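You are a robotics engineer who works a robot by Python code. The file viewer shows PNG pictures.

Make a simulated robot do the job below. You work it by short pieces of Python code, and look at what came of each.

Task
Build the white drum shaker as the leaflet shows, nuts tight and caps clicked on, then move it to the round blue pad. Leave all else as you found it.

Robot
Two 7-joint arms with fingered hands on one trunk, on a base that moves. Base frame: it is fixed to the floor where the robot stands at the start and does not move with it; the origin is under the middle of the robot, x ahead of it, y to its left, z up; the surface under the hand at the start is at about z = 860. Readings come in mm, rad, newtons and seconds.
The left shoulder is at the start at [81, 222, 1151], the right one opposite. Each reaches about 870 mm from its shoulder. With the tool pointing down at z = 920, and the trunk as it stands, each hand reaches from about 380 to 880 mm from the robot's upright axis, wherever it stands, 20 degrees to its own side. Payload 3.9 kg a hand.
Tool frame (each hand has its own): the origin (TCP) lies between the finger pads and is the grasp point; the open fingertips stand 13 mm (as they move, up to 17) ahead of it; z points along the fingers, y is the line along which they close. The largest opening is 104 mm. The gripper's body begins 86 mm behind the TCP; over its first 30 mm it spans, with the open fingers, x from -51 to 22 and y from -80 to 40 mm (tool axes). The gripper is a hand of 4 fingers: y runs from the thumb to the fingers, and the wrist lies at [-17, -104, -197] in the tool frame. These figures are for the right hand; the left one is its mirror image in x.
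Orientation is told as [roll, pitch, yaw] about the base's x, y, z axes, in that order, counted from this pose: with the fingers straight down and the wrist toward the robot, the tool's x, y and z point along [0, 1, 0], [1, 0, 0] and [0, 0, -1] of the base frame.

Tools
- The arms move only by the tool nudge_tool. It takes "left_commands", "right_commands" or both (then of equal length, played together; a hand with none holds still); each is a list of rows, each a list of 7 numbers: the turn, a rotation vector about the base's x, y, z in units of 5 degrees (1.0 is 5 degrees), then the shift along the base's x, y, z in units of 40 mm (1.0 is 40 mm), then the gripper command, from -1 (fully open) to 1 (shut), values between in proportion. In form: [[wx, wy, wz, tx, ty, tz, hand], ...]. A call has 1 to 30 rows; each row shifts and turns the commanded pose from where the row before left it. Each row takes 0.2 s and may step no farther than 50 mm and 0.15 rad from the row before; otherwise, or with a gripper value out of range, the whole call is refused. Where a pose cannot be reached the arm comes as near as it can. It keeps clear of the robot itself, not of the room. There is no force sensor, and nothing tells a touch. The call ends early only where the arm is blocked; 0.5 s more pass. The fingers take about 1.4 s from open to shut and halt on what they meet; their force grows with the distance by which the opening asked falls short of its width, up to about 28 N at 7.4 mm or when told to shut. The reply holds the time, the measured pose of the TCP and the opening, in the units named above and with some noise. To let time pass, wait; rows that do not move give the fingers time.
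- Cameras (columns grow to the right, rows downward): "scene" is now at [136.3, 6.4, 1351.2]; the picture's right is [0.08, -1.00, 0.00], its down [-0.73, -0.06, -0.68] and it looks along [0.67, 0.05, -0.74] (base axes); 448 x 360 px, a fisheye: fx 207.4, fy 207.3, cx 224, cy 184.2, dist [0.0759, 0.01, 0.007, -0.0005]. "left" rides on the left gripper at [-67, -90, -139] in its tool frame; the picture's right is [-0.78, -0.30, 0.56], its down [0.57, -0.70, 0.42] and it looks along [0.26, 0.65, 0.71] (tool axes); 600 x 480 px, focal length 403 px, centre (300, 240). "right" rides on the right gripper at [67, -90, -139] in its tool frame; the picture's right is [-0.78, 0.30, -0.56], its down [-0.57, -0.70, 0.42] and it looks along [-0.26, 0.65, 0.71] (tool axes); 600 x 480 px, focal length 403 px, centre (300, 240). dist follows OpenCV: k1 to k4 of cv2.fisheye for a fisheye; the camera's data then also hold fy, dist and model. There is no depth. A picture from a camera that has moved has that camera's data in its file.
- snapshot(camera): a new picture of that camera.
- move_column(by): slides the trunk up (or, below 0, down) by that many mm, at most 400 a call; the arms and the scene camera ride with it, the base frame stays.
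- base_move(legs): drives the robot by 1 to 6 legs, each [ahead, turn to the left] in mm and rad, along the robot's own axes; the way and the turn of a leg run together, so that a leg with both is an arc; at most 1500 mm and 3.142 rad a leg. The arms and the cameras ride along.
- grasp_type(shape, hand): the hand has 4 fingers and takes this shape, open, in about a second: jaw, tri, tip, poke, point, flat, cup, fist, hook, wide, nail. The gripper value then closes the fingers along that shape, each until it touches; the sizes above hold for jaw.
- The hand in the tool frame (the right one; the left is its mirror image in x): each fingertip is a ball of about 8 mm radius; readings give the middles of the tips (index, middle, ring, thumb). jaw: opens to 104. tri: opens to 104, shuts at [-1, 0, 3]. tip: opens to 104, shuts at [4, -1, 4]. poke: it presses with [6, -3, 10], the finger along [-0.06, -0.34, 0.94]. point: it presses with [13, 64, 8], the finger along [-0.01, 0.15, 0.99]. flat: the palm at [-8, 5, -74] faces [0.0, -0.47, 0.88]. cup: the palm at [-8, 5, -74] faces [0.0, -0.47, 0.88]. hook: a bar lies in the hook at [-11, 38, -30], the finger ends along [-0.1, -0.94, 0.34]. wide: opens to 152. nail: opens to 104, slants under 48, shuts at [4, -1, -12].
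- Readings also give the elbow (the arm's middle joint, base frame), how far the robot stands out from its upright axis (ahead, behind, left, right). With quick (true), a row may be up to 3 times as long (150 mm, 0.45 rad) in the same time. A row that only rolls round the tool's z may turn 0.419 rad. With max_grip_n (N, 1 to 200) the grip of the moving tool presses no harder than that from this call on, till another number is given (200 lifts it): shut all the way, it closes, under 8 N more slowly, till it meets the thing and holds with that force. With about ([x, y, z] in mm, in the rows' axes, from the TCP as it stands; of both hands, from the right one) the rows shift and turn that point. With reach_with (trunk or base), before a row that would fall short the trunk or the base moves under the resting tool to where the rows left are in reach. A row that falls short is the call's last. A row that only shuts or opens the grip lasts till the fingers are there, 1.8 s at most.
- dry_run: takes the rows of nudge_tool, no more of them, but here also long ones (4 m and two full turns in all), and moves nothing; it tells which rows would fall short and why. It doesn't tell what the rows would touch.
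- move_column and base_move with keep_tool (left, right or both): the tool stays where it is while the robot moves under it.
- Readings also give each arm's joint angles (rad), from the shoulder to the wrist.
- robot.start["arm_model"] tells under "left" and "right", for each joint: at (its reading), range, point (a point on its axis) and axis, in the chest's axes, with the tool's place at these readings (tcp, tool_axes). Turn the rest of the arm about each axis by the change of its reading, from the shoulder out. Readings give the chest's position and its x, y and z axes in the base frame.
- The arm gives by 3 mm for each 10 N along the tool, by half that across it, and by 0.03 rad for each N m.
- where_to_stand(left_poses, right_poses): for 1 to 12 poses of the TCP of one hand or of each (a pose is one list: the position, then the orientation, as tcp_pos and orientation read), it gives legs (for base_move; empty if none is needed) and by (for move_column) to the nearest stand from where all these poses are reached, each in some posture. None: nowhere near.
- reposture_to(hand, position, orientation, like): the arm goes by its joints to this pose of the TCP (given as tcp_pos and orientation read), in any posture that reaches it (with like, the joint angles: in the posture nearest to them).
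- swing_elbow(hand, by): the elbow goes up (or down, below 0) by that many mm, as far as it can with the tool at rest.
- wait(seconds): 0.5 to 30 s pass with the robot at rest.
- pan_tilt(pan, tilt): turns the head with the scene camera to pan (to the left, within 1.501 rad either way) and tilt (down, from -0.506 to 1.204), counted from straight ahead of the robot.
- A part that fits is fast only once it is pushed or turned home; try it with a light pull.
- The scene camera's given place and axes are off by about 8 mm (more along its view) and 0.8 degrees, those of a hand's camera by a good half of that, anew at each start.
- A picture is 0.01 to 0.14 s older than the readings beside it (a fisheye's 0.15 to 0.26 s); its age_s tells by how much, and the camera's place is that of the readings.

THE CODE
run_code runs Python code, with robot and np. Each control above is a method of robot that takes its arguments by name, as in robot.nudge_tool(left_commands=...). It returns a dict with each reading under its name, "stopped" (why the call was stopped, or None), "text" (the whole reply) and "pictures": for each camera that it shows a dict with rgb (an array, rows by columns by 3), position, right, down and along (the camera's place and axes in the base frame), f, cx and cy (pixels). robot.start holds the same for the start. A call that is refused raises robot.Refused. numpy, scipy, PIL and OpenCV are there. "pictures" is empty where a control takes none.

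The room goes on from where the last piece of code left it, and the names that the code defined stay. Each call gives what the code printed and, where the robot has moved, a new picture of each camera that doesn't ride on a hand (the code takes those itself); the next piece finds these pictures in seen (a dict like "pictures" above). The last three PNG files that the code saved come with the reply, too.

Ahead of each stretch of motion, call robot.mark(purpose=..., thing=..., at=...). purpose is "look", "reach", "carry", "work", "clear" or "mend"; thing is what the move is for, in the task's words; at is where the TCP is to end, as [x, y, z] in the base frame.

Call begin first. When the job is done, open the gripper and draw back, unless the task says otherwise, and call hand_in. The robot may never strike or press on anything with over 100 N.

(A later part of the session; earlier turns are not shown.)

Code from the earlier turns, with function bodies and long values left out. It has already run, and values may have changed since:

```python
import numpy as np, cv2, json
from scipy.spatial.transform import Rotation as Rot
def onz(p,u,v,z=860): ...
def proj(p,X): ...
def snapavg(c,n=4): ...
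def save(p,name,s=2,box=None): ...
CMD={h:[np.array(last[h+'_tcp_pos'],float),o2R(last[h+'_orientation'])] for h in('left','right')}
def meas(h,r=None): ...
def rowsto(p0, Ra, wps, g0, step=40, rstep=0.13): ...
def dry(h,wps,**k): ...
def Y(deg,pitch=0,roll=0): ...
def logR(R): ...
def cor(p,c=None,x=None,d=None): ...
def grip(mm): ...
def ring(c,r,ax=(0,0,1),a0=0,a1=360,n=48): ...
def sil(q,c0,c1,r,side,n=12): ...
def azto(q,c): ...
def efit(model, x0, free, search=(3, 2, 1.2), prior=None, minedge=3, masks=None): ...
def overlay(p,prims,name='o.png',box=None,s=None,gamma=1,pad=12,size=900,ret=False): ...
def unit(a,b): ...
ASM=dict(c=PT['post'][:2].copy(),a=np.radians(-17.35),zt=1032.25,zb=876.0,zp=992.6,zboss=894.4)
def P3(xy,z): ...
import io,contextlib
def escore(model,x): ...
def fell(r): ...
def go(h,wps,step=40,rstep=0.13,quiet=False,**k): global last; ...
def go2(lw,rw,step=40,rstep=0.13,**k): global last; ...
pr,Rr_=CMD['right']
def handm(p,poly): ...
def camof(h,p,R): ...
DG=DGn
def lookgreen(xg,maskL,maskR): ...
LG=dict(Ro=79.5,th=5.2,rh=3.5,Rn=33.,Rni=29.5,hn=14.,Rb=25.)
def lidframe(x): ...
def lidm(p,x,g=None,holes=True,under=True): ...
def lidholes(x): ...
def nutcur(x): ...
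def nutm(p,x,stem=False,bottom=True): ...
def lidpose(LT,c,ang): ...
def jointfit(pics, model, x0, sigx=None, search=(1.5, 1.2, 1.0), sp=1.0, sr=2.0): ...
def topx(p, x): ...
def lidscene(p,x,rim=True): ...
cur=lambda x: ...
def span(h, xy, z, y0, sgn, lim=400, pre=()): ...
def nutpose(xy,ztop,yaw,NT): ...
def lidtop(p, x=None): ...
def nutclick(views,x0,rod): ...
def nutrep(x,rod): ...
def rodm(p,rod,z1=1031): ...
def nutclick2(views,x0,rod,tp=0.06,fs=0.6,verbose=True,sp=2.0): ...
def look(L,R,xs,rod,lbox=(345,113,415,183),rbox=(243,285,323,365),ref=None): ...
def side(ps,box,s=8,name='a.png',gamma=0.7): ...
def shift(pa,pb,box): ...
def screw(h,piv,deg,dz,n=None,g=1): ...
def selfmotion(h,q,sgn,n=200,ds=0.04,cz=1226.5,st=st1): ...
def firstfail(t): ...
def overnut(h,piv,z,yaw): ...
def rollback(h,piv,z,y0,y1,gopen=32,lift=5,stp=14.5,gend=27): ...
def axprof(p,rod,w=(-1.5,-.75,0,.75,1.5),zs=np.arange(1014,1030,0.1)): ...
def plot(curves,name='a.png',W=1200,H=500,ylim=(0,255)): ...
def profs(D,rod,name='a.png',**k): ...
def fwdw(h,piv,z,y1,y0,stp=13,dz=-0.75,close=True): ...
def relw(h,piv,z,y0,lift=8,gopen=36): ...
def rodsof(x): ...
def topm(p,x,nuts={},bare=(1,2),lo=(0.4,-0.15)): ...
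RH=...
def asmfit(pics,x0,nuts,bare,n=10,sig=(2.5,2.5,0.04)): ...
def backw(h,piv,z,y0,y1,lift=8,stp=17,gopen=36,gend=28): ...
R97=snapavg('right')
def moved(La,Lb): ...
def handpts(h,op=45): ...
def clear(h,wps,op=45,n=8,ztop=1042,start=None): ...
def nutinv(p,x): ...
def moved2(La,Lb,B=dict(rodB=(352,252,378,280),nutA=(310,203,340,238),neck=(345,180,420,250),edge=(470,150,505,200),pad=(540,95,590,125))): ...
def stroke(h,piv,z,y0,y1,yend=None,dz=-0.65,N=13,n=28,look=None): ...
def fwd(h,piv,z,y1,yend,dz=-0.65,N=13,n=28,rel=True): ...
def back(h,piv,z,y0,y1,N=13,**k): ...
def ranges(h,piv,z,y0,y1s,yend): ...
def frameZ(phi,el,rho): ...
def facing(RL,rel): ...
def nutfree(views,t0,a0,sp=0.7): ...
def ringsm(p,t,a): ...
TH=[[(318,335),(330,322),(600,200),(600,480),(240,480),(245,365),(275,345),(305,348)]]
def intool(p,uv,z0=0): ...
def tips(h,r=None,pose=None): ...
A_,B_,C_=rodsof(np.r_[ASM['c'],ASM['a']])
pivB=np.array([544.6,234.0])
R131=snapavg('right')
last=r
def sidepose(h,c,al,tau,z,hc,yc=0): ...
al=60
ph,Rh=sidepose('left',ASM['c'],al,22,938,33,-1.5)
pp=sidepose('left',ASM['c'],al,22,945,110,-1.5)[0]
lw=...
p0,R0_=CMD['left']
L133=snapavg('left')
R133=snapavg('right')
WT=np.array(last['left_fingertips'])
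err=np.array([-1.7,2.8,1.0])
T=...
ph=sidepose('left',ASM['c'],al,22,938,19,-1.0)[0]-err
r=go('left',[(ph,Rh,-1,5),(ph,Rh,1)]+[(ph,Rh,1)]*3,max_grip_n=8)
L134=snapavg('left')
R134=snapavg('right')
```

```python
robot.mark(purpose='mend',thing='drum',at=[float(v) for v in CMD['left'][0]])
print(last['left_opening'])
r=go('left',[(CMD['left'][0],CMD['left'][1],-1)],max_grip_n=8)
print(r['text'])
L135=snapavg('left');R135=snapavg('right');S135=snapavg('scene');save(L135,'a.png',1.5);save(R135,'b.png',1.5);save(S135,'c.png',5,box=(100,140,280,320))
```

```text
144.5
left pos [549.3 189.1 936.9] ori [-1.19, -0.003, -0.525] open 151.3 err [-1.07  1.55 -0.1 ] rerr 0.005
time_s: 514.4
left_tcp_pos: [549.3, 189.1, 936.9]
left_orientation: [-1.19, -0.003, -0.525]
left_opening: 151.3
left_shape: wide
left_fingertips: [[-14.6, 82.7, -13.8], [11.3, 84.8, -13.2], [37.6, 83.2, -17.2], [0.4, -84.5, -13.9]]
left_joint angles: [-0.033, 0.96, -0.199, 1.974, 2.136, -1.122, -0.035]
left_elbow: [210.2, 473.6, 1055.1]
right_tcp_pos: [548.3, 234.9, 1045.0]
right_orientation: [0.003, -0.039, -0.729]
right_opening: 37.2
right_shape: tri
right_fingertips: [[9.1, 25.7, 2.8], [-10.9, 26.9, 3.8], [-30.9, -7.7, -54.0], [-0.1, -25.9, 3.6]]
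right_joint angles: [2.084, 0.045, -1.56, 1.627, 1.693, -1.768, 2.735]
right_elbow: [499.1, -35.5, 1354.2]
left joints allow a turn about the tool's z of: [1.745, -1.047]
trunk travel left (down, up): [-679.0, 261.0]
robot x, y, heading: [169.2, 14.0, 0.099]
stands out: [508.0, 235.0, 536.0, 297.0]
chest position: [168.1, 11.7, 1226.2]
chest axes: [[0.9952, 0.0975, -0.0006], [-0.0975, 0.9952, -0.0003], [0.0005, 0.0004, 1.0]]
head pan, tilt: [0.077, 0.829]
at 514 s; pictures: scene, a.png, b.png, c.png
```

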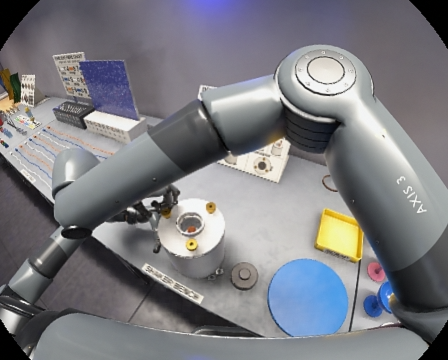

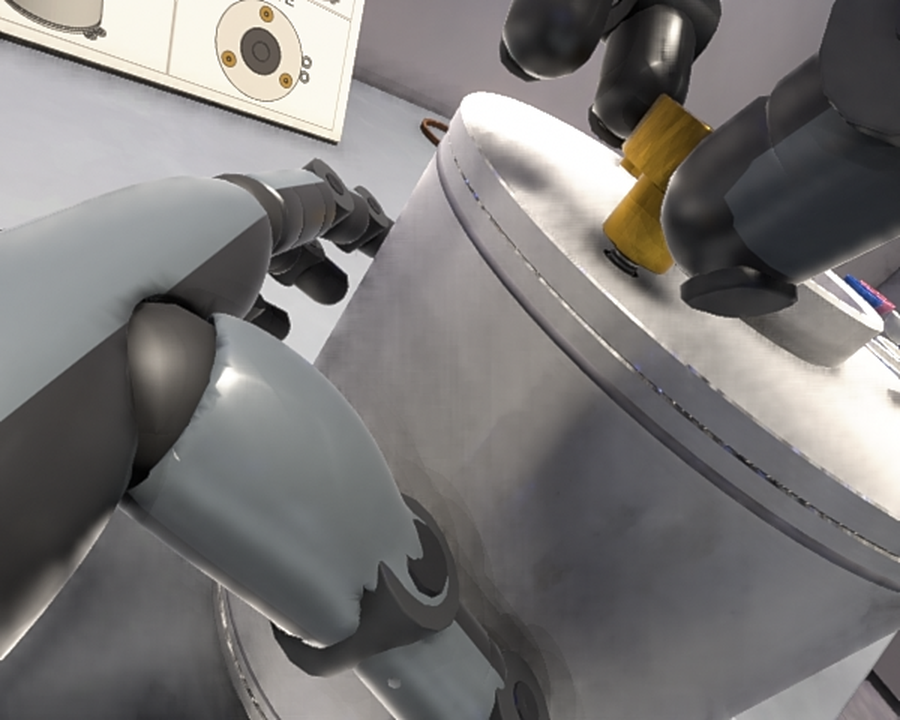

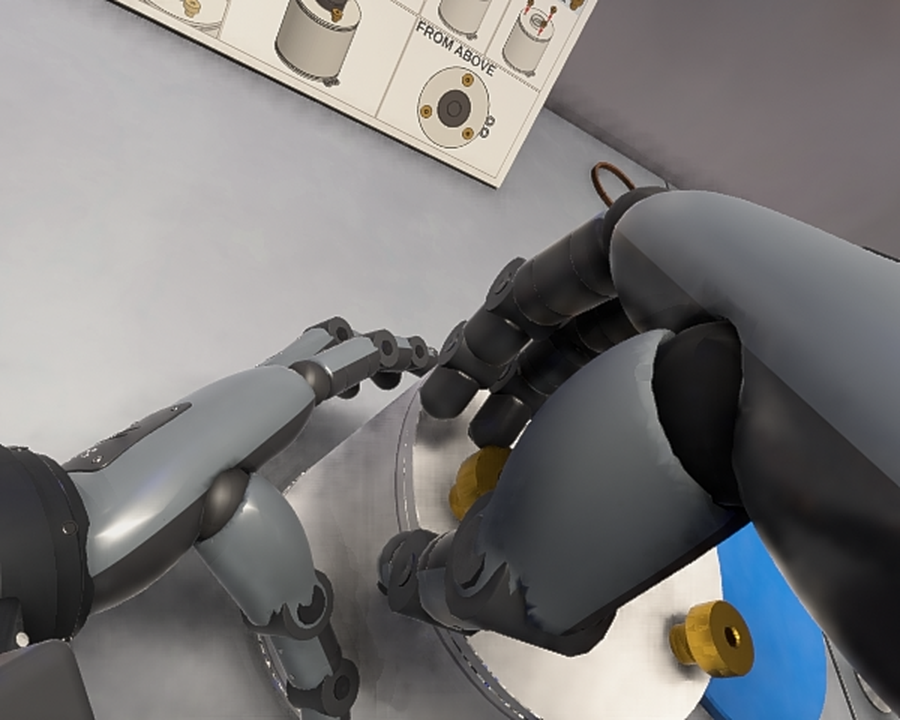

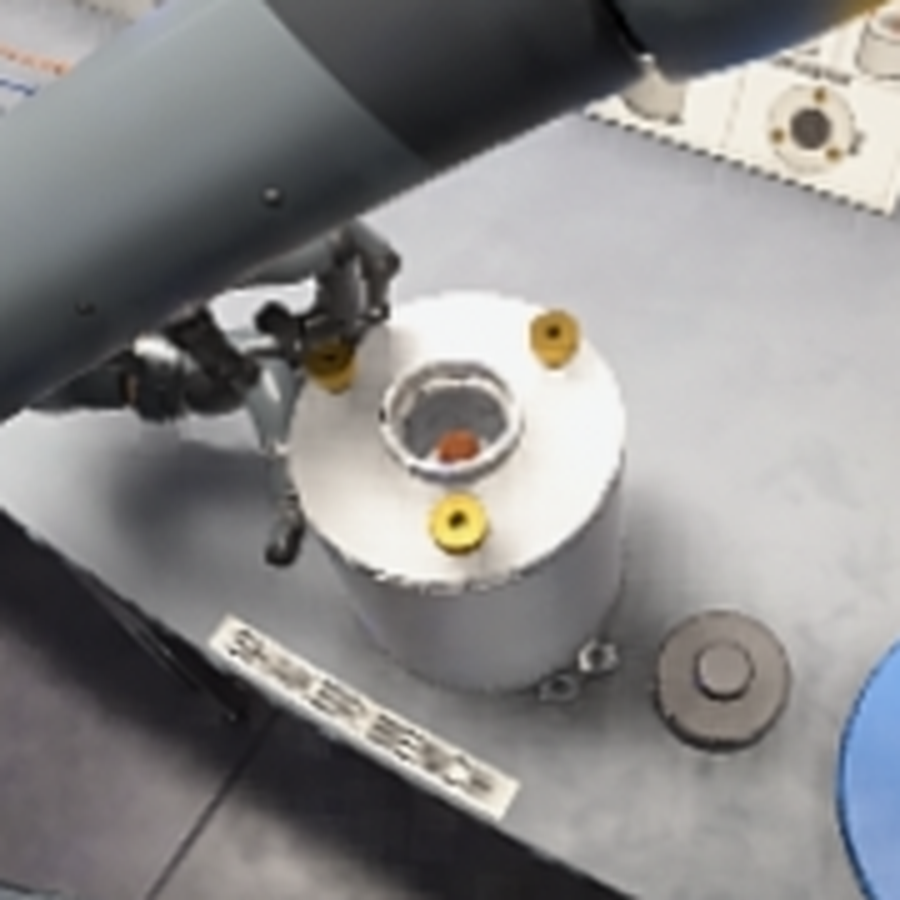

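```python
def fullm(p,x,nuts={0:1041.4,1:1044.6,2:1041.9},base=True,neck=True):
    # x: cx,cy,angle,tiltx,tilty,dz
    q=cor(p);a=unit(x[3],x[4]);o=np.array([x[0],x[1],862.5+x[5]]);e1=np.array([np.cos(x[2]),np.sin(x[2]),0]);e1-=a*(a@e1);e1/=np.linalg.norm(e1);e2=np.cross(a,e1)
    at=lambda z,u=0,v=0:o+a*(z-862.5)+u*e1+v*e2
    az=azto(q,o);E=[ring(at(1020),LG['Ro'],a,n=150)]+[sil(q,at(880),at(1005),DG[0],s,24) for s in(1,-1)]
    if base:E.append(ring(at(868.5),79.73,a,a0=az-65,a1=az+65,n=40))
    if neck and p['cam']!='scene':E+=[ring(at(1033),LG['Rn'],a,a0=az-70,a1=az+70,n=26),ring(at(1020),LG['Rn'],a,a0=az-70,a1=az+70,n=26)]
    M=[(p,P,T) for P,T in E]
    for i,zt in nuts.items():
        m=nutm(p,np.r_[at(zt,62*np.cos(i*2*np.pi/3),62*np.sin(i*2*np.pi/3)),x[3],x[4]],stem=6);M+=m if p['cam']!='scene' else m[:1]+m[2:3]
    return M
sc=[onz(cor(S135),100+u/5,140+v/5,z) for u,v,z in((554,331,1041.4),(330,358,1044.6),(457,520,1041.9))];print(sc)
cc=np.mean(sc,0)[:2];aa=np.arctan2(*(sc[0][:2]-cc)[::-1]);print(cc,np.degrees(aa))
print(onz(cor(R135),488,424,1041.9))
x0=np.r_[cc,aa,0,0,0]
for p_ in(L135,R135,S135):p_['dp']=np.zeros(6)
handm(R135,RH+[[(0,200),(295,220),(280,255),(205,285),(200,330),(245,420),(240,480),(0,480)]])
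LH3=[[(0,110),(215,100),(262,150),(235,200),(200,240),(275,330),(365,440),(365,480),(0,480)],[(330,0),(600,0),(600,160),(530,205),(455,212),(440,140),(470,85),(440,62),(415,95),(390,80),(335,55)]]
handm(L135,LH3)
def fullfit(pics,x0,free=(0,1,2),n=8,sig=(2.5,2.5,0.04,0.01,0.01,0),joint=True,**k):
    rg=np.random.default_rng(0);out=[];free=list(free)
    model=lambda x:sum([fullm(p,x,**k) for p in pics],[])
    for i in range(n):
        x=np.array(x0,float);x[free]+=(rg.normal(size=6)*sig)[free] if i else 0
        with contextlib.redirect_stdout(io.StringIO()):x=efit(model,x,free,search=(5,2.5,1.5))
        out.append((escore(model,x),x))
    out.sort(key=lambda t:-t[0]);print([(round(s),x.round(3).tolist()) for s,x in out[:3]]);x=out[0][1]
    if joint:
        def md(p,y):z=x.copy();z[free]=y;return fullm(p,z,**k)
        y=jointfit(pics,md,x[free],search=(2.5,1.5,1.0));x=x.copy();x[free]=y
    print(x[:2],np.degrees(x[2:5]),x[5],rodsof(x));return x
x135=fullfit([L135,R135,S135],x0,free=(0,1,2,3,4))
overlay(L135,fullm(L135,x135),'a.png',box=(120,30,600,480),s=2);overlay(R135,fullm(R135,x135),'b.png',box=(150,210,530,480),s=3);overlay(S135,fullm(S135,x135),'c.png',box=(140,185,240,290),s=8)
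```

```text
[array([ 581.31,  110.98, 1041.4 ]), array([ 544.59,  212.47, 1044.6 ]), array([ 475.32,  131.43, 1041.9 ])]
[533.74 151.63] -40.51174823459445
[ 473.04  133.91 1041.9 ]
[(13894, [531.792, 153.376, -0.736, -0.001, -0.002, 0.0]), (13871, [532.474, 152.193, -0.745, -0.002, 0.0, 0.0]), (13800, [531.964, 151.973, -0.754, 0.001, 0.001, 0.0])]
  joint n 633 inl 490 [[-0.0, -0.0, -0.0, 0.8, -0.9, -0.2], [1.0, -0.7, 0.4, -0.2, 0.8, 0.4], [-1.0, 0.8, 0.6, -1.7, -1.4, -0.1]]
[531.46 152.17] [-41.08   0.02   0.03] 0.0 [array([578.2 , 111.43]), array([543.37, 213.01]), array([472.81, 132.06])]
a.png (120, 30, 600, 480) 2
b.png (150, 210, 530, 480) 3
c.png (140, 185, 240, 290) 8
at 514 s; pictures: a.png, b.png, c.png
```

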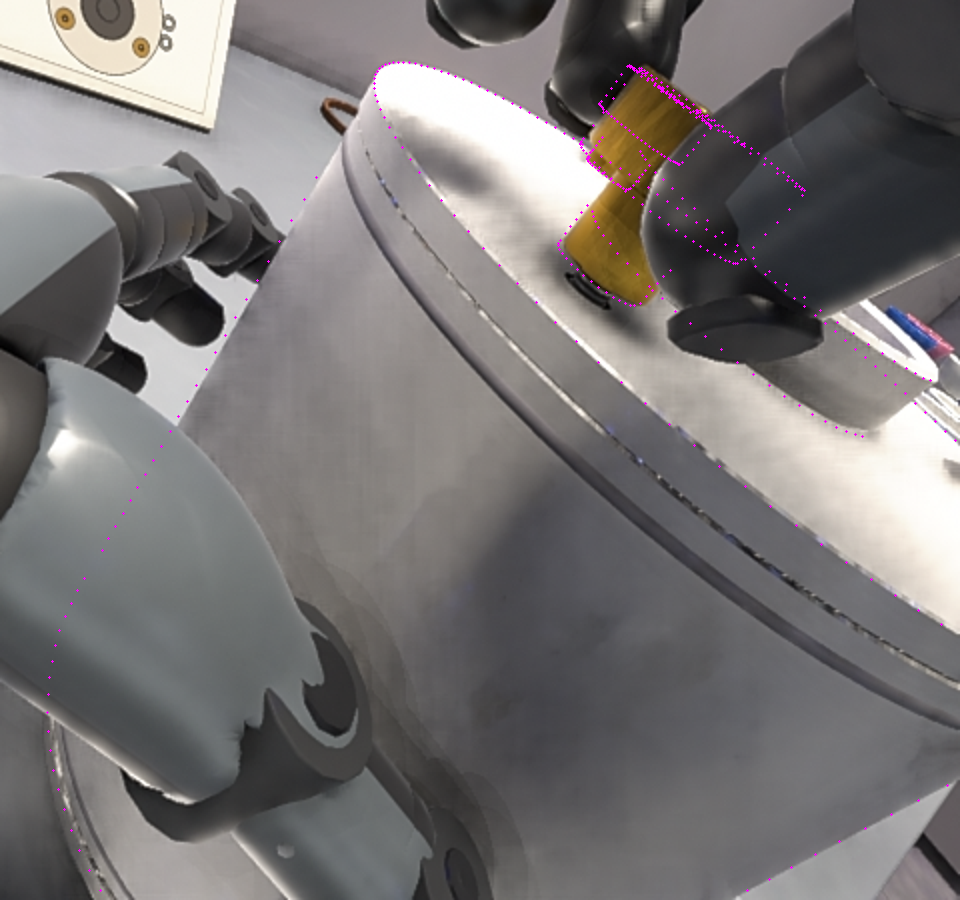

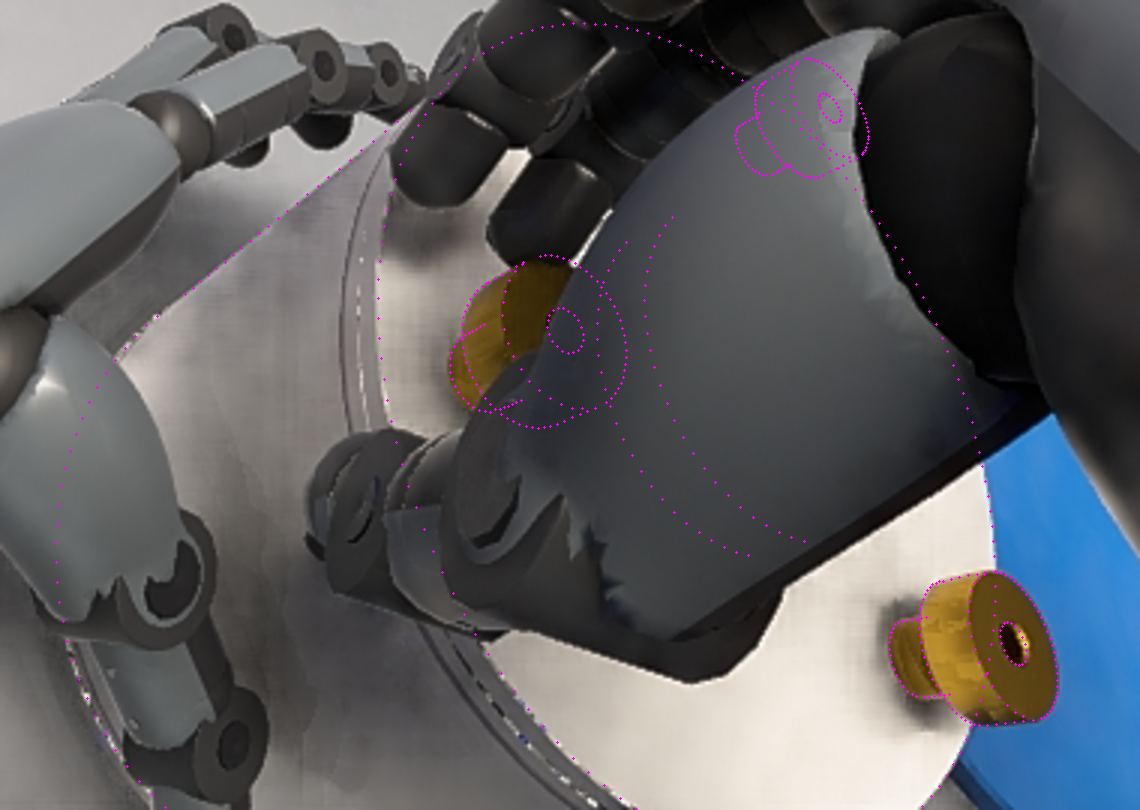

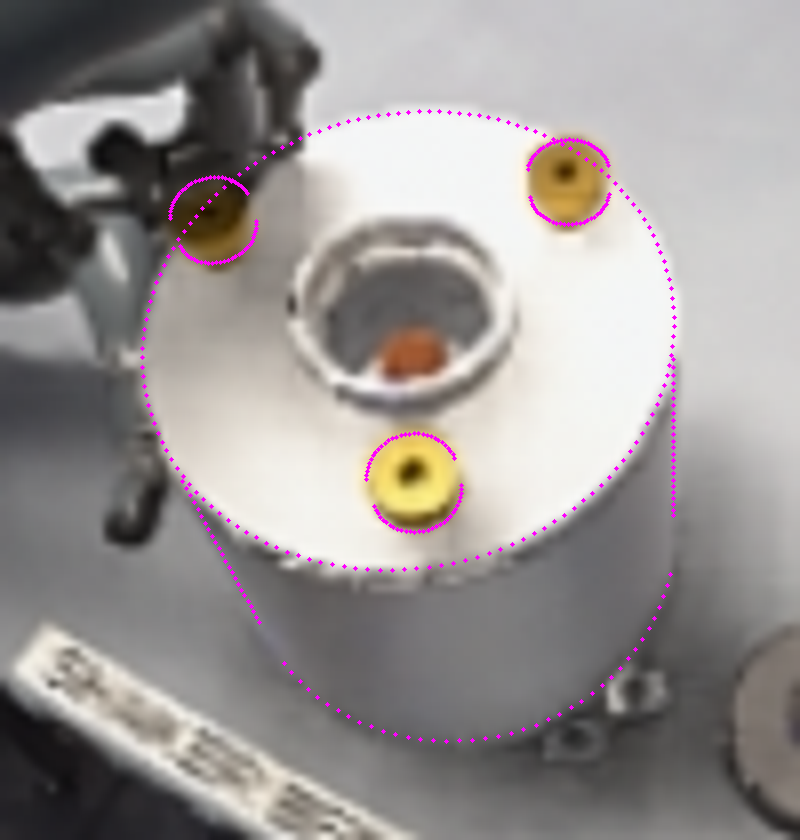

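```python
ASM['c']=x135[:2].copy();ASM['a']=x135[2];A_,B_,C_=rodsof(x135)
pivB=B_+[1.5,-1.0]
p,R=CMD['right']
w=[(p+[0,0,12],R,grip(36),6),(*overnut('right',pivB,1052,-37),grip(36),12)]+backw('right',pivB,1042.4,-37,200,lift=9)
print(firstfail(dry('right',w,rstep=0.42)),len(rowsto(p,R,w,1,40,0.41)[0]))
robot.mark(purpose='work',thing='brass thumb nut',at=[float(v) for v in w[-1][0]])
r=go('right',w[:2],rstep=0.14,max_grip_n=13)
r=go('right',w[2:],rstep=0.41,max_grip_n=13)
L136=snapavg('left');R136=snapavg('right');save(L136,'a.png',1.5);side([R97,R136],(243,285,323,365),9,'b.png',0.6);print(r['right_joint angles'])
handm(R136,TH);print(intool(R136,(302,320))[0])
```

```text
None 20
right pos [ 544.8  212.6 1053.9] ori [-0.001, -0.004, -0.591] open 36.3 err [-0.83 -1.09  1.9 ] rerr 0.055
right pos [ 545.2  210.2 1044.9] ori [-0.003, -0.006, -2.735] open 29.7 err [-0.66 -0.26  2.5 ] rerr 0.058
[1.702, 0.087, -1.253, 1.187, 2.231, -1.852, -1.927]
[  3.61  -8.33 -13.52   0.02   0.13]
at 519 s; pictures: scene, a.png, b.png
```

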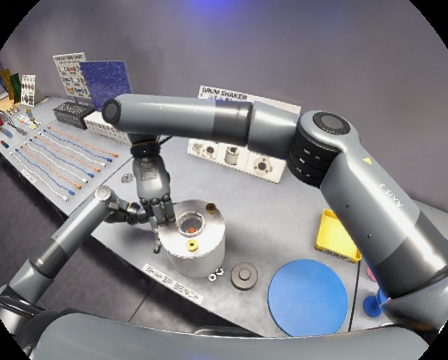

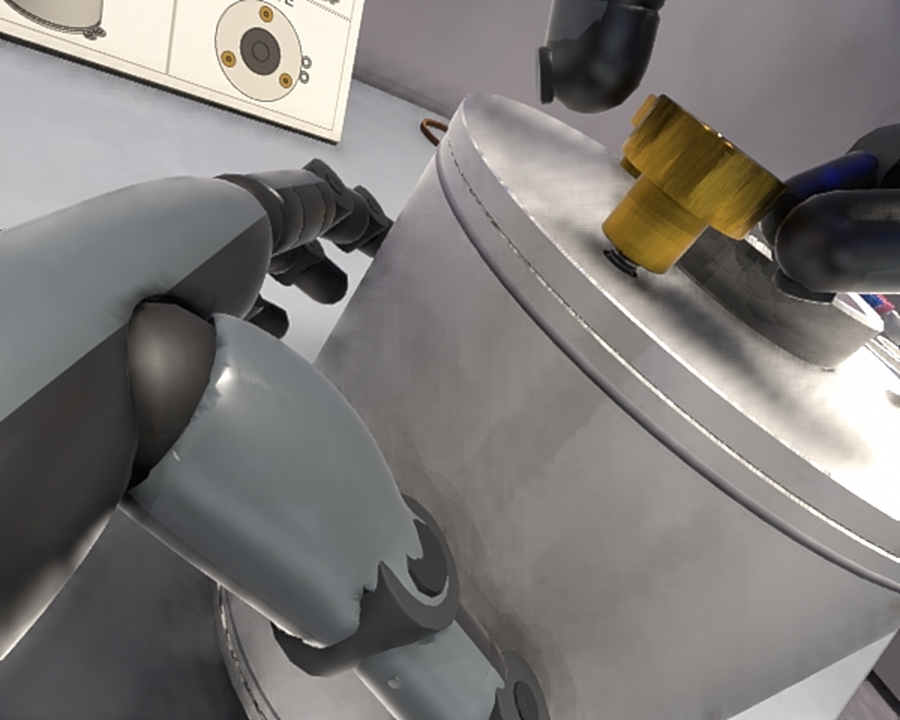

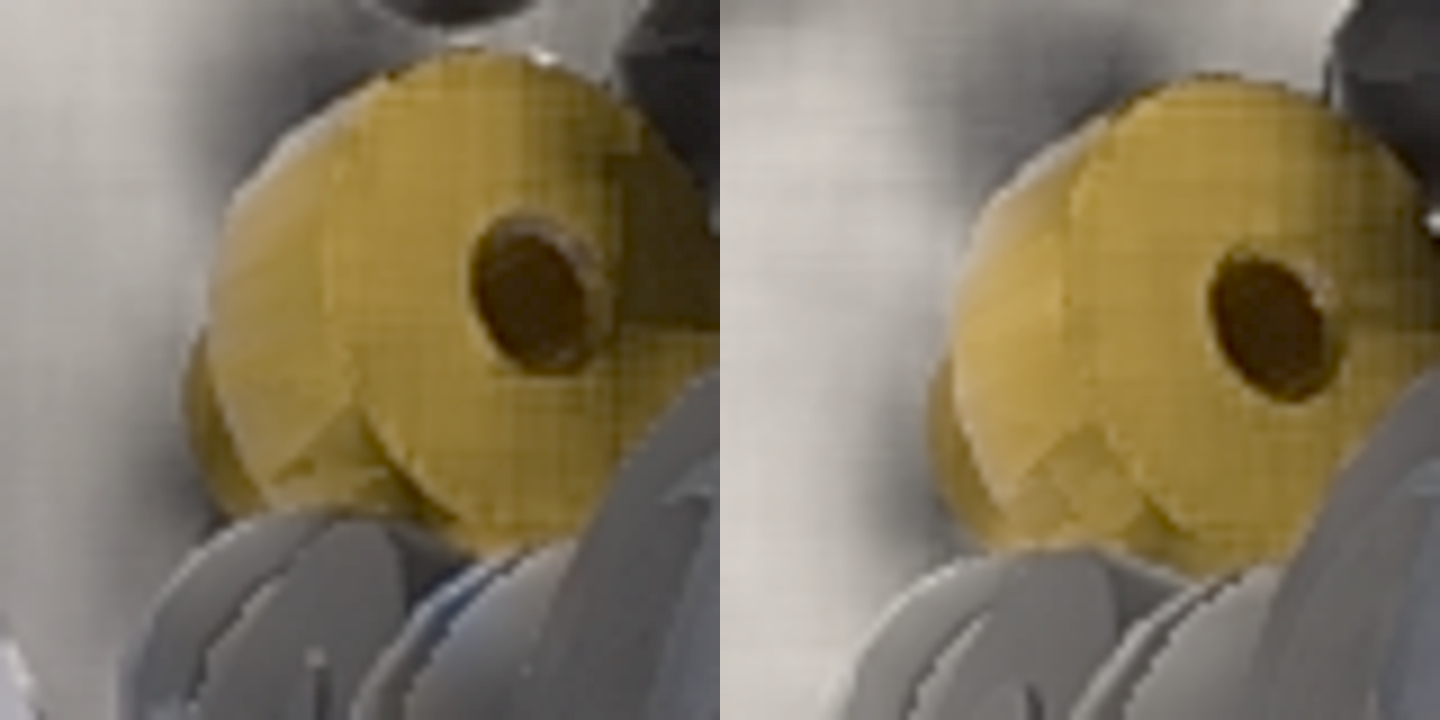

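```python
CMD['right'][1]=Y(203.1);turnB=242
for ye in (-60,-52,-44):print(ye,firstfail(dry('right',fwdw('right',pivB,1042.4,203.1,ye,stp=(203.1-ye)/28+1e-6),rstep=0.42)))
ye=fwd('right',pivB,1042.4,203.1,-48,N=13);turnB+=203-ye;print(turnB,last['right_joint angles'],last['right_elbow'])
L137=snapavg('left');R137=snapavg('right')
BL=dict(edge=(285,55,335,115),edge2=(420,250,520,320))
moved2(L136,L137,BL);side([L136,L137],(385,55,535,205),5,'a.png',0.7);side([R131,R137],(243,285,323,365),8,'b.png',0.6)
```

```text
-60 None
-52 None
-44 None
right pos [ 545.6  213.  1045.7] ori [-0.003, 0.002, -0.837] open 35.3 err [-0.34 -0.52  3.95] rerr 0.004
493 [2.15, 0.105, -1.604, 1.681, 1.831, -1.695, 2.813] [494.0, -46.6, 1376.1]
[('edge', array([-0.8 , -0.45]), 0.689), ('edge2', 'far')]
at 527 s; pictures: scene, a.png, b.png
```

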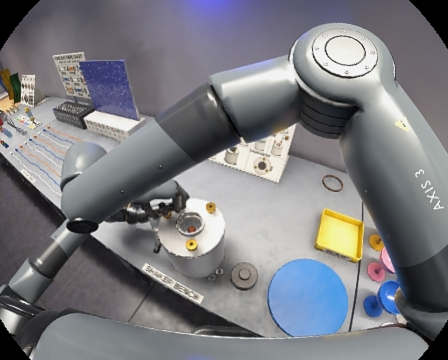

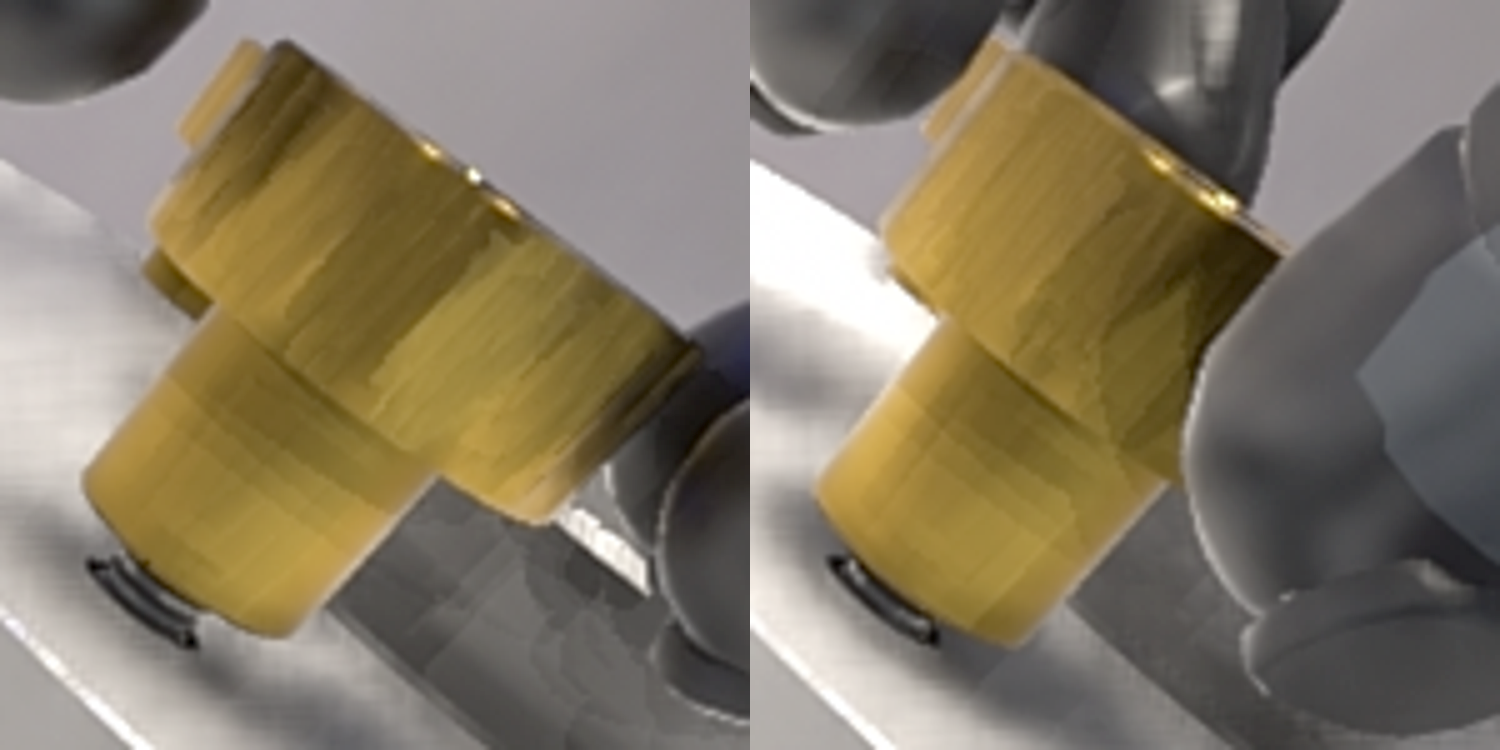

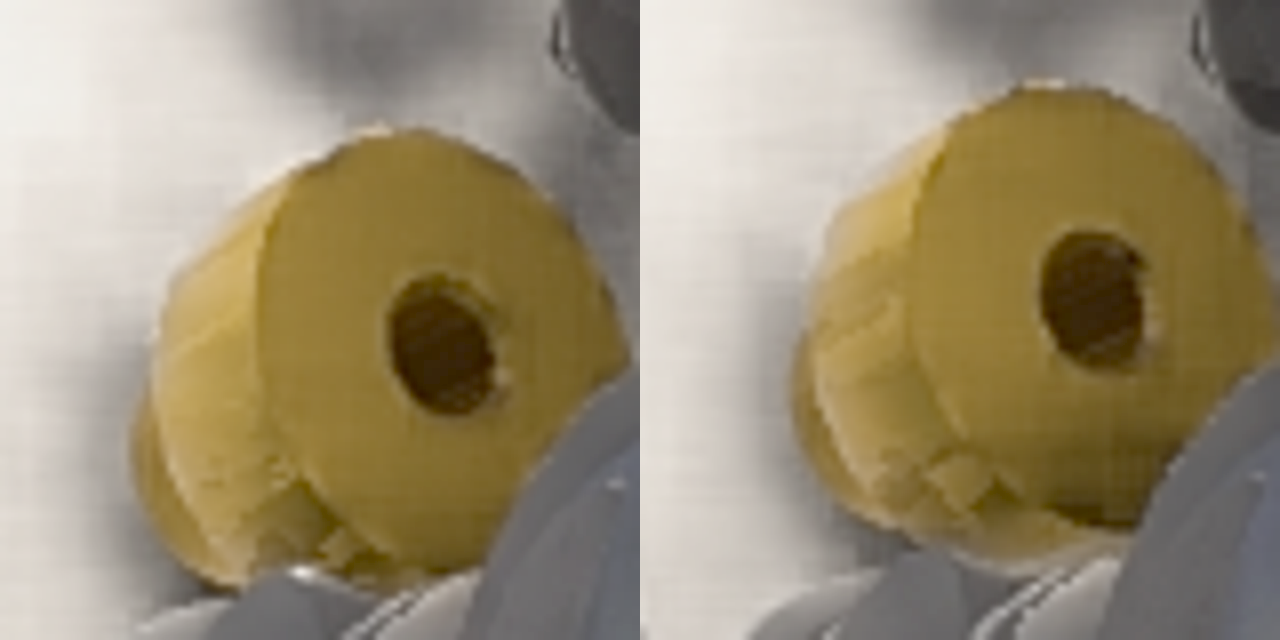

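```python
def gapB(La,Lb):
    s=lambda b:shift(La,Lb,b)
    print('stem corner',s((397,140,415,162)),'lid rim',s((285,55,335,115)),'hole',s((398,163,428,188)))
LB=[L137];zB=1040.9
for k in range(2):
    r=back('right',pivB,zB,ye,205)
    if fell(r):break
    ye=fwd('right',pivB,zB,205,-50,N=13);turnB+=205-ye;zB-=0.6
    LB.append(snapavg('left'));print(turnB);gapB(LB[-2],LB[-1])
    if fell(last) or np.abs(shift(LB[-2],LB[-1],(285,55,335,115))[0]).max()>4:break
side(LB,(385,55,505,205),4,'a.png',0.7);R138=snapavg('right');side([R137,R138],(243,285,323,365),8,'b.png',0.6)
```

```text
right pos [ 544.9  213.2 1043.4] ori [-0.002, 0.001, -0.874] open 35.3 err [-1.09 -0.28  3.15] rerr 0.003
748
stem corner (array([-1.59,  1.36]), 0.985) lid rim (array([-0.07, -0.19]), 0.998) hole (array([-0.84, -0.  ]), 0.952)
right pos [ 545.1  213.4 1044.5] ori [0.001, 0.0, -0.871] open 36.7 err [-0.89 -0.08  4.85] rerr 0.002
1003
stem corner (array([-0.09, -0.84]), 0.98) lid rim (array([-0.13, -0.01]), 0.999) hole (array([2.81, 3.18]), 0.958)
at 552 s; pictures: scene, a.png, b.png
```

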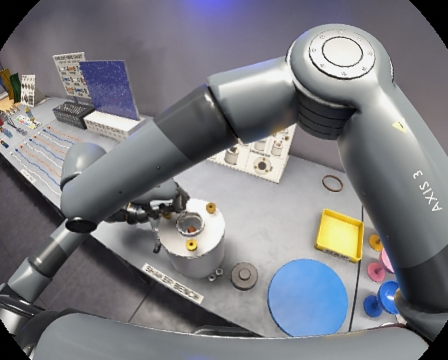

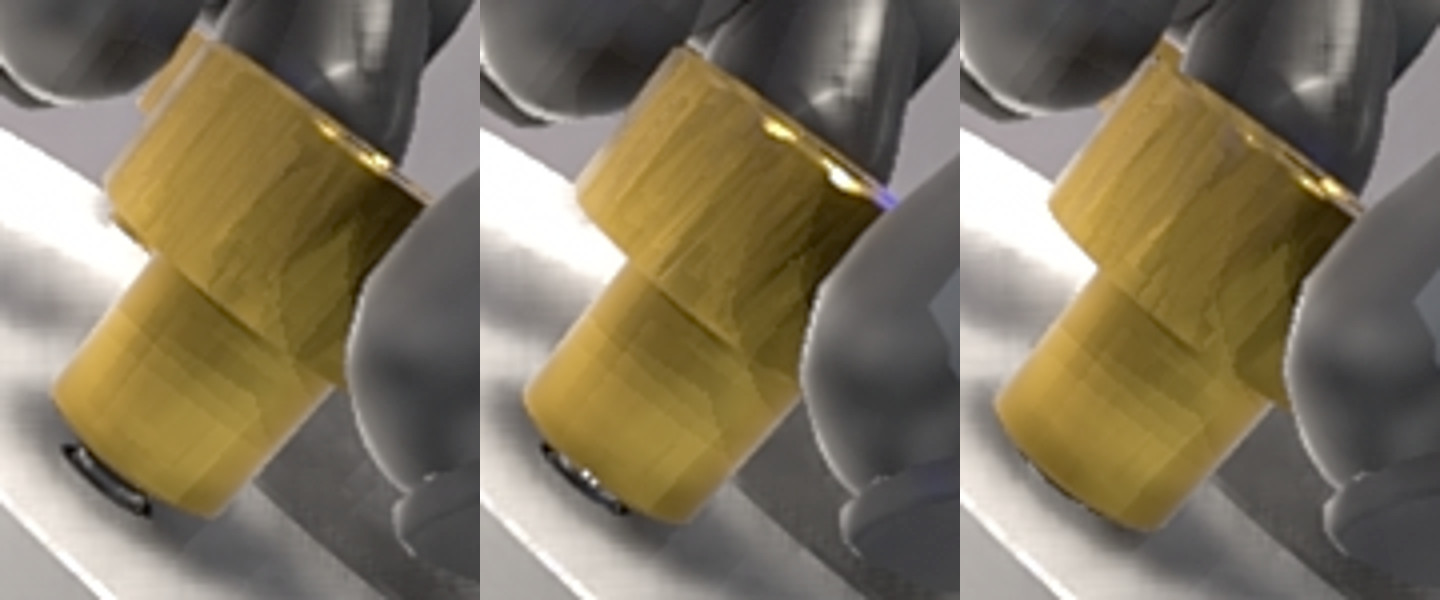

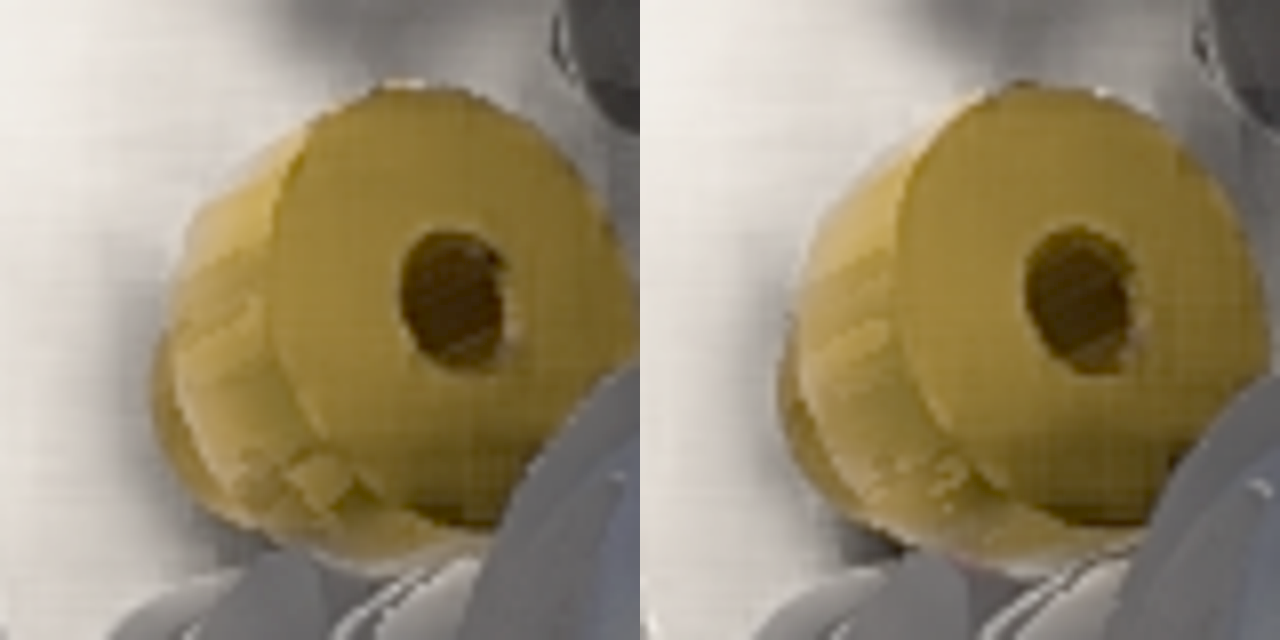

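```python
r=back('right',pivB,zB,ye,205);ye=fwd('right',pivB,zB,205,-50,N=13);turnB+=205-ye;zB-=0.7
LB.append(snapavg('left'));print(turnB);gapB(LB[-2],LB[-1])
if not fell(last) and np.abs(shift(LB[-2],LB[-1],(285,55,335,115))[0]).max()<3:
    r=back('right',pivB,zB,ye,205,N=22);Lq=snapavg('left');Rq_=snapavg('right')
    ye=fwd('right',pivB,zB,205,20,N=22,n=19,dz=-0.4,rel=False);turnB+=205-ye;print(turnB,last['right_fingertips'])
    Lr=snapavg('left');Rr_=snapavg('right');gapB(Lq,Lr)
    side([LB[-1],Lq,Lr],(385,55,505,205),4,'a.png',0.7);side([Rq_,Rr_],(243,285,323,365),8,'b.png',0.6)
```

```text
right pos [ 546.1  212.8 1043.9] ori [-0.003, -0.003, -0.877] open 35.8 err [ 0.11 -0.68  4.85] rerr 0.006
1258
stem corner (array([-1.08, -0.14]), 0.992) lid rim (array([-0.24, -0.06]), 0.997) hole (array([-0.36,  0.21]), 0.985)
right pos [ 540.9  217.7 1049.4] ori [0.001, -0.005, 0.344] open 12.7 err [-2.98  4.13 10.8 ] rerr 0.007
1443 [[7.7, 9.5, 2.8], [-10.4, 15.1, 2.5], [-30.6, -4.6, -63.8], [-0.2, -10.6, 0.9]]
Traceback (most recent call last):
  File "code297", line 6, in <module>
    Lr=snapavg('left');Rr_=snapavg('right');gapB(Lq,Lr)
                                            ~~~~^^^^^^^
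  File "code296", line 3, in gapB
    print('stem corner',s((397,140,415,162)),'lid rim',s((285,55,335,115)),'hole',s((398,163,428,188)))
                                                       ~^^^^^^^^^^^^^^^^^^
  File "code296", line 2, in <lambda>
    s=lambda b:shift(La,Lb,b)
               ~~~~~^^^^^^^^^
  File "code214", line 13, in shift
    return np.array([i-m+sub(*S[j,i-1:i+2]),j-m+sub(*S[j-1:j+2,i])]).round(2),round(float(S.max()),3)
                                                ~~~^^^^^^^^^^^^^^^
TypeError: shift.<locals>.<lambda>() missing 3 required positional arguments: 'l', 'c', and 'r_'
at 575 s; pictures: scene
```

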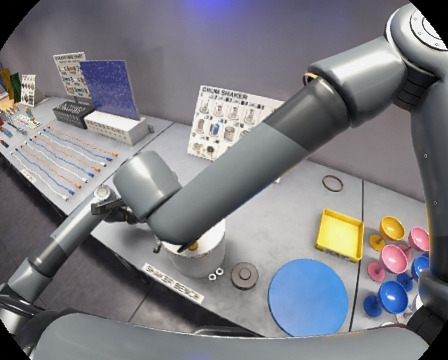

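```python
save(Lr,'a.png',1.5);side([Rq_,Rr_],(233,275,333,375),7,'b.png',0.6);side([LB[-1],Lq],(365,35,535,205),4,'c.png',0.7);print(last['text'])
```

```text
time_s: 574.5
left_tcp_pos: [547.3, 190.7, 939.3]
left_orientation: [-1.19, -0.005, -0.525]
left_opening: 151.4
left_shape: wide
left_fingertips: [[-14.6, 82.7, -13.8], [11.3, 84.8, -13.2], [37.6, 83.2, -17.2], [-1.4, -83.4, -14.7]]
left_joint angles: [-0.03, 0.972, -0.208, 1.972, 2.149, -1.112, -0.042]
left_elbow: [214.2, 477.0, 1061.1]
right_tcp_pos: [540.9, 217.7, 1049.4]
right_orientation: [0.001, -0.005, 0.344]
right_opening: 12.7
right_shape: tri
right_fingertips: [[7.7, 9.5, 2.8], [-10.4, 15.1, 2.5], [-30.6, -4.6, -63.8], [-0.2, -10.6, 0.9]]
right_joint angles: [2.194, 0.456, -1.775, 2.173, 1.206, -1.089, 2.091]
right_elbow: [507.6, -135.6, 1421.4]
right joints allow a turn about the tool's z of: [0.873, -1.047]
trunk travel left (down, up): [-679.0, 261.0]
robot x, y, heading: [169.2, 14.0, 0.099]
stands out: [507.0, 235.0, 539.0, 280.0]
chest position: [167.0, 12.5, 1226.7]
chest axes: [[0.9952, 0.0979, 0.0006], [-0.0979, 0.9952, -0.0008], [-0.0007, 0.0007, 1.0]]
head pan, tilt: [0.077, 0.829]
at 575 s; pictures: a.png, b.png, c.png
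```

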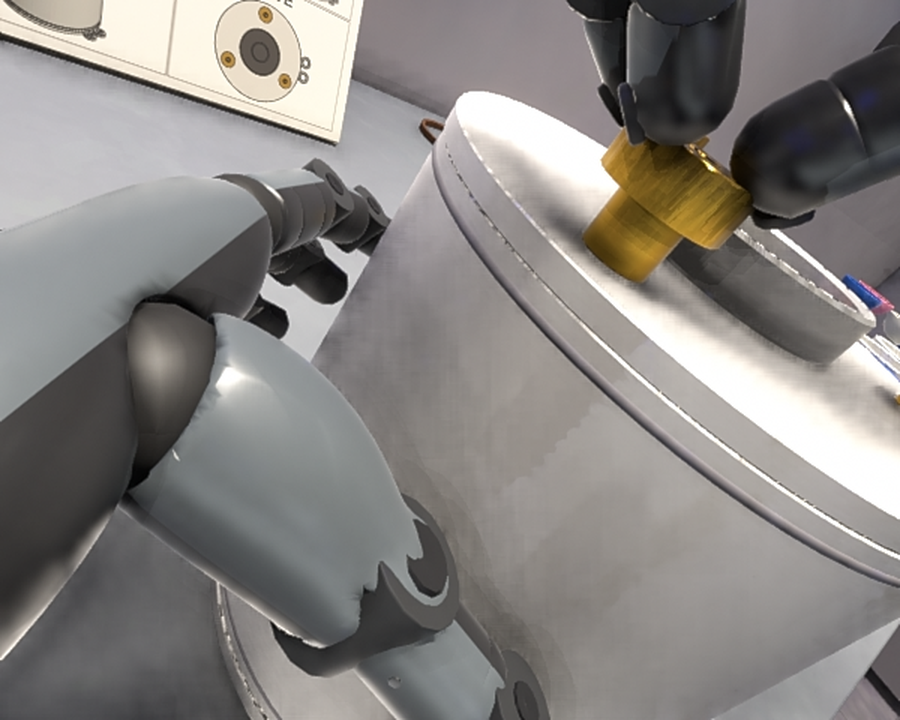

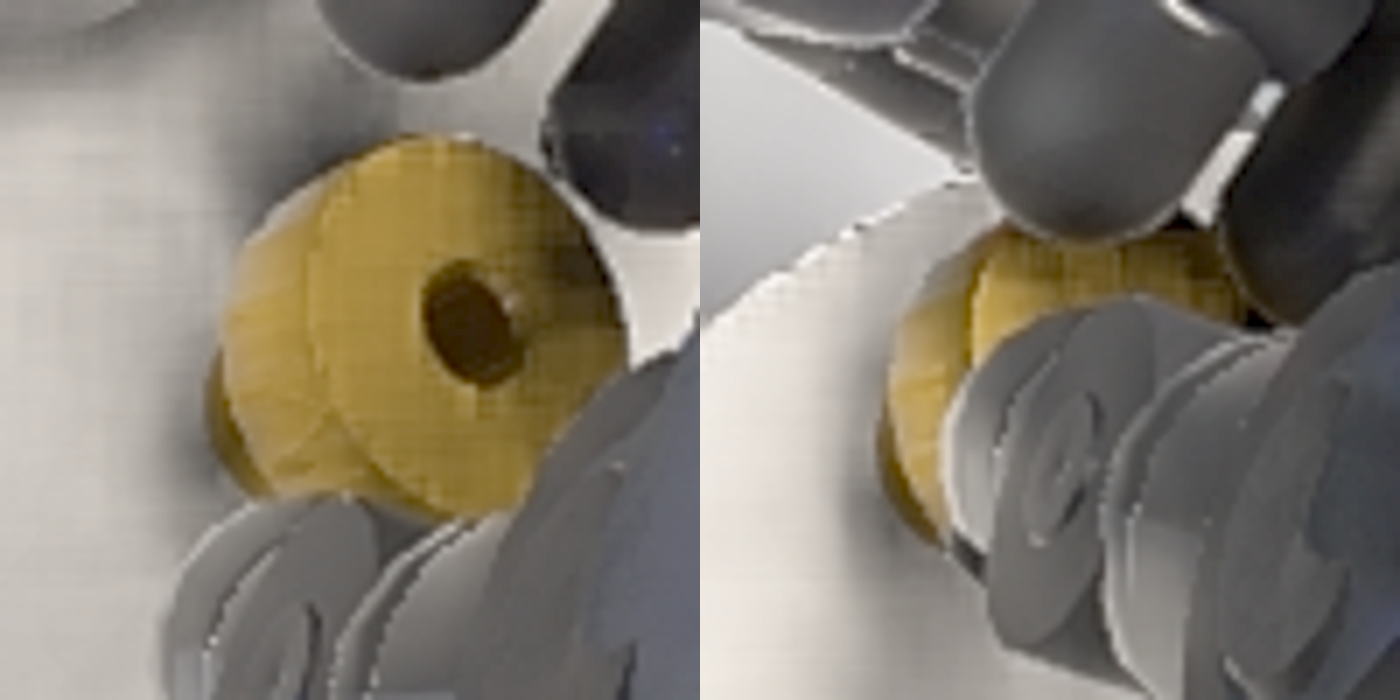

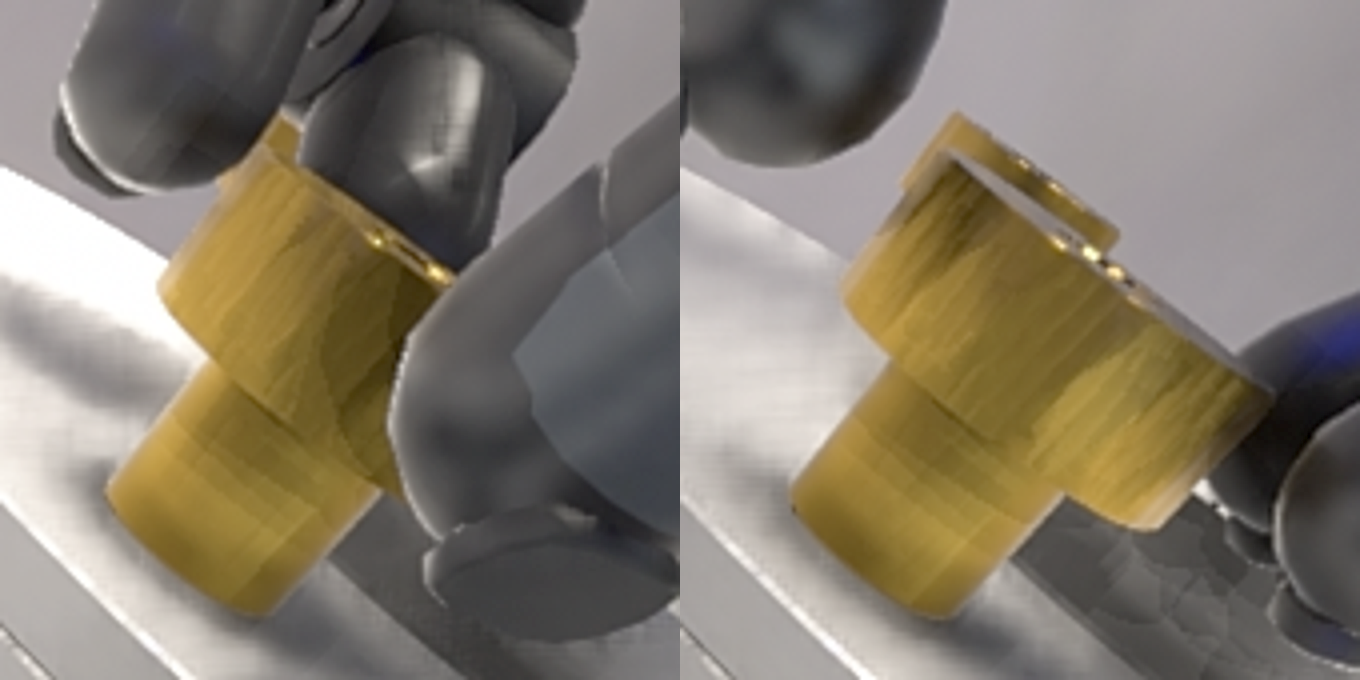

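```python
p,R=CMD['right']
robot.mark(purpose='mend',thing='brass thumb nut',at=[float(v) for v in p+[0,0,6]])
r=go('right',[(p+[0,0,6],R,1,3),(p+[0,0,6],R,grip(34))],max_grip_n=13)
L139=snapavg('left');R139=snapavg('right');S139=snapavg('scene')
side([Lq,L139],(365,35,535,205),4,'a.png',0.7);save(R139,'b.png',1.5)
LH4=[[(0,110),(215,100),(262,150),(235,200),(200,240),(275,330),(365,440),(365,480),(0,480)]]
def darkmask(p,polys,thr=75):
    handm(p,polys);a=p['rgb'].astype(int);dk=(a.max(2)<thr)&(a[...,0]-a[...,2]<22);p['mask']=p['mask']|(cv2.dilate(cv2.morphologyEx(dk.astype(np.uint8),cv2.MORPH_OPEN,np.ones((5,5),np.uint8)),np.ones((7,7),np.uint8))>0)
darkmask(L139,LH4);handm(R139,RH)
for p_ in(L139,R139):p_['dp']=np.zeros(6)
x139=fullfit([L139,R139],x135+[1,1,-0.02,0,0,0],nuts={1:1041.8})
y=jointfit([L139],lambda p,y:fullm(p,np.r_[y[:3],0,0,0],nuts={1:y[3]}),np.r_[x139[:3],1041.8],search=(2,1.5,1.0));print(y)
overlay(L139,fullm(L139,np.r_[y[:3],0,0,0],nuts={1:y[3]}),'c.png',box=(280,40,600,280),s=4)
```

```text
right pos [ 542.8  213.2 1050.8] ori [-0.006, -0.003, 0.343] open 33.5 err [-1.08 -0.37  6.2 ] rerr 0.009
[(7134, [531.189, 151.789, -0.726, 0.0, 0.0, 0.0]), (7004, [531.219, 151.882, -0.729, 0.0, 0.0, 0.0]), (6860, [531.267, 152.037, -0.73, 0.0, 0.0, 0.0])]
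  joint n 337 inl 278 [[-0.1, 0.4, 0.1, 1.1, -0.2, 0.9], [-0.9, 0.7, 1.4, -0.9, 0.3, -0.5]]
[531.17 151.98] [-40.78   0.02   0.03] 0.0 [array([578.12, 111.49]), array([542.77, 212.89]), array([472.63, 131.57])]
  joint n 189 inl 153 [[-0.1, 0.2, 0.1, 0.5, -0.7, 1.5]]
[ 531.34  152.06   -0.71 1041.99]
c.png (280, 40, 600, 280) 4
at 576 s; pictures: scene, a.png, b.png, c.png
```

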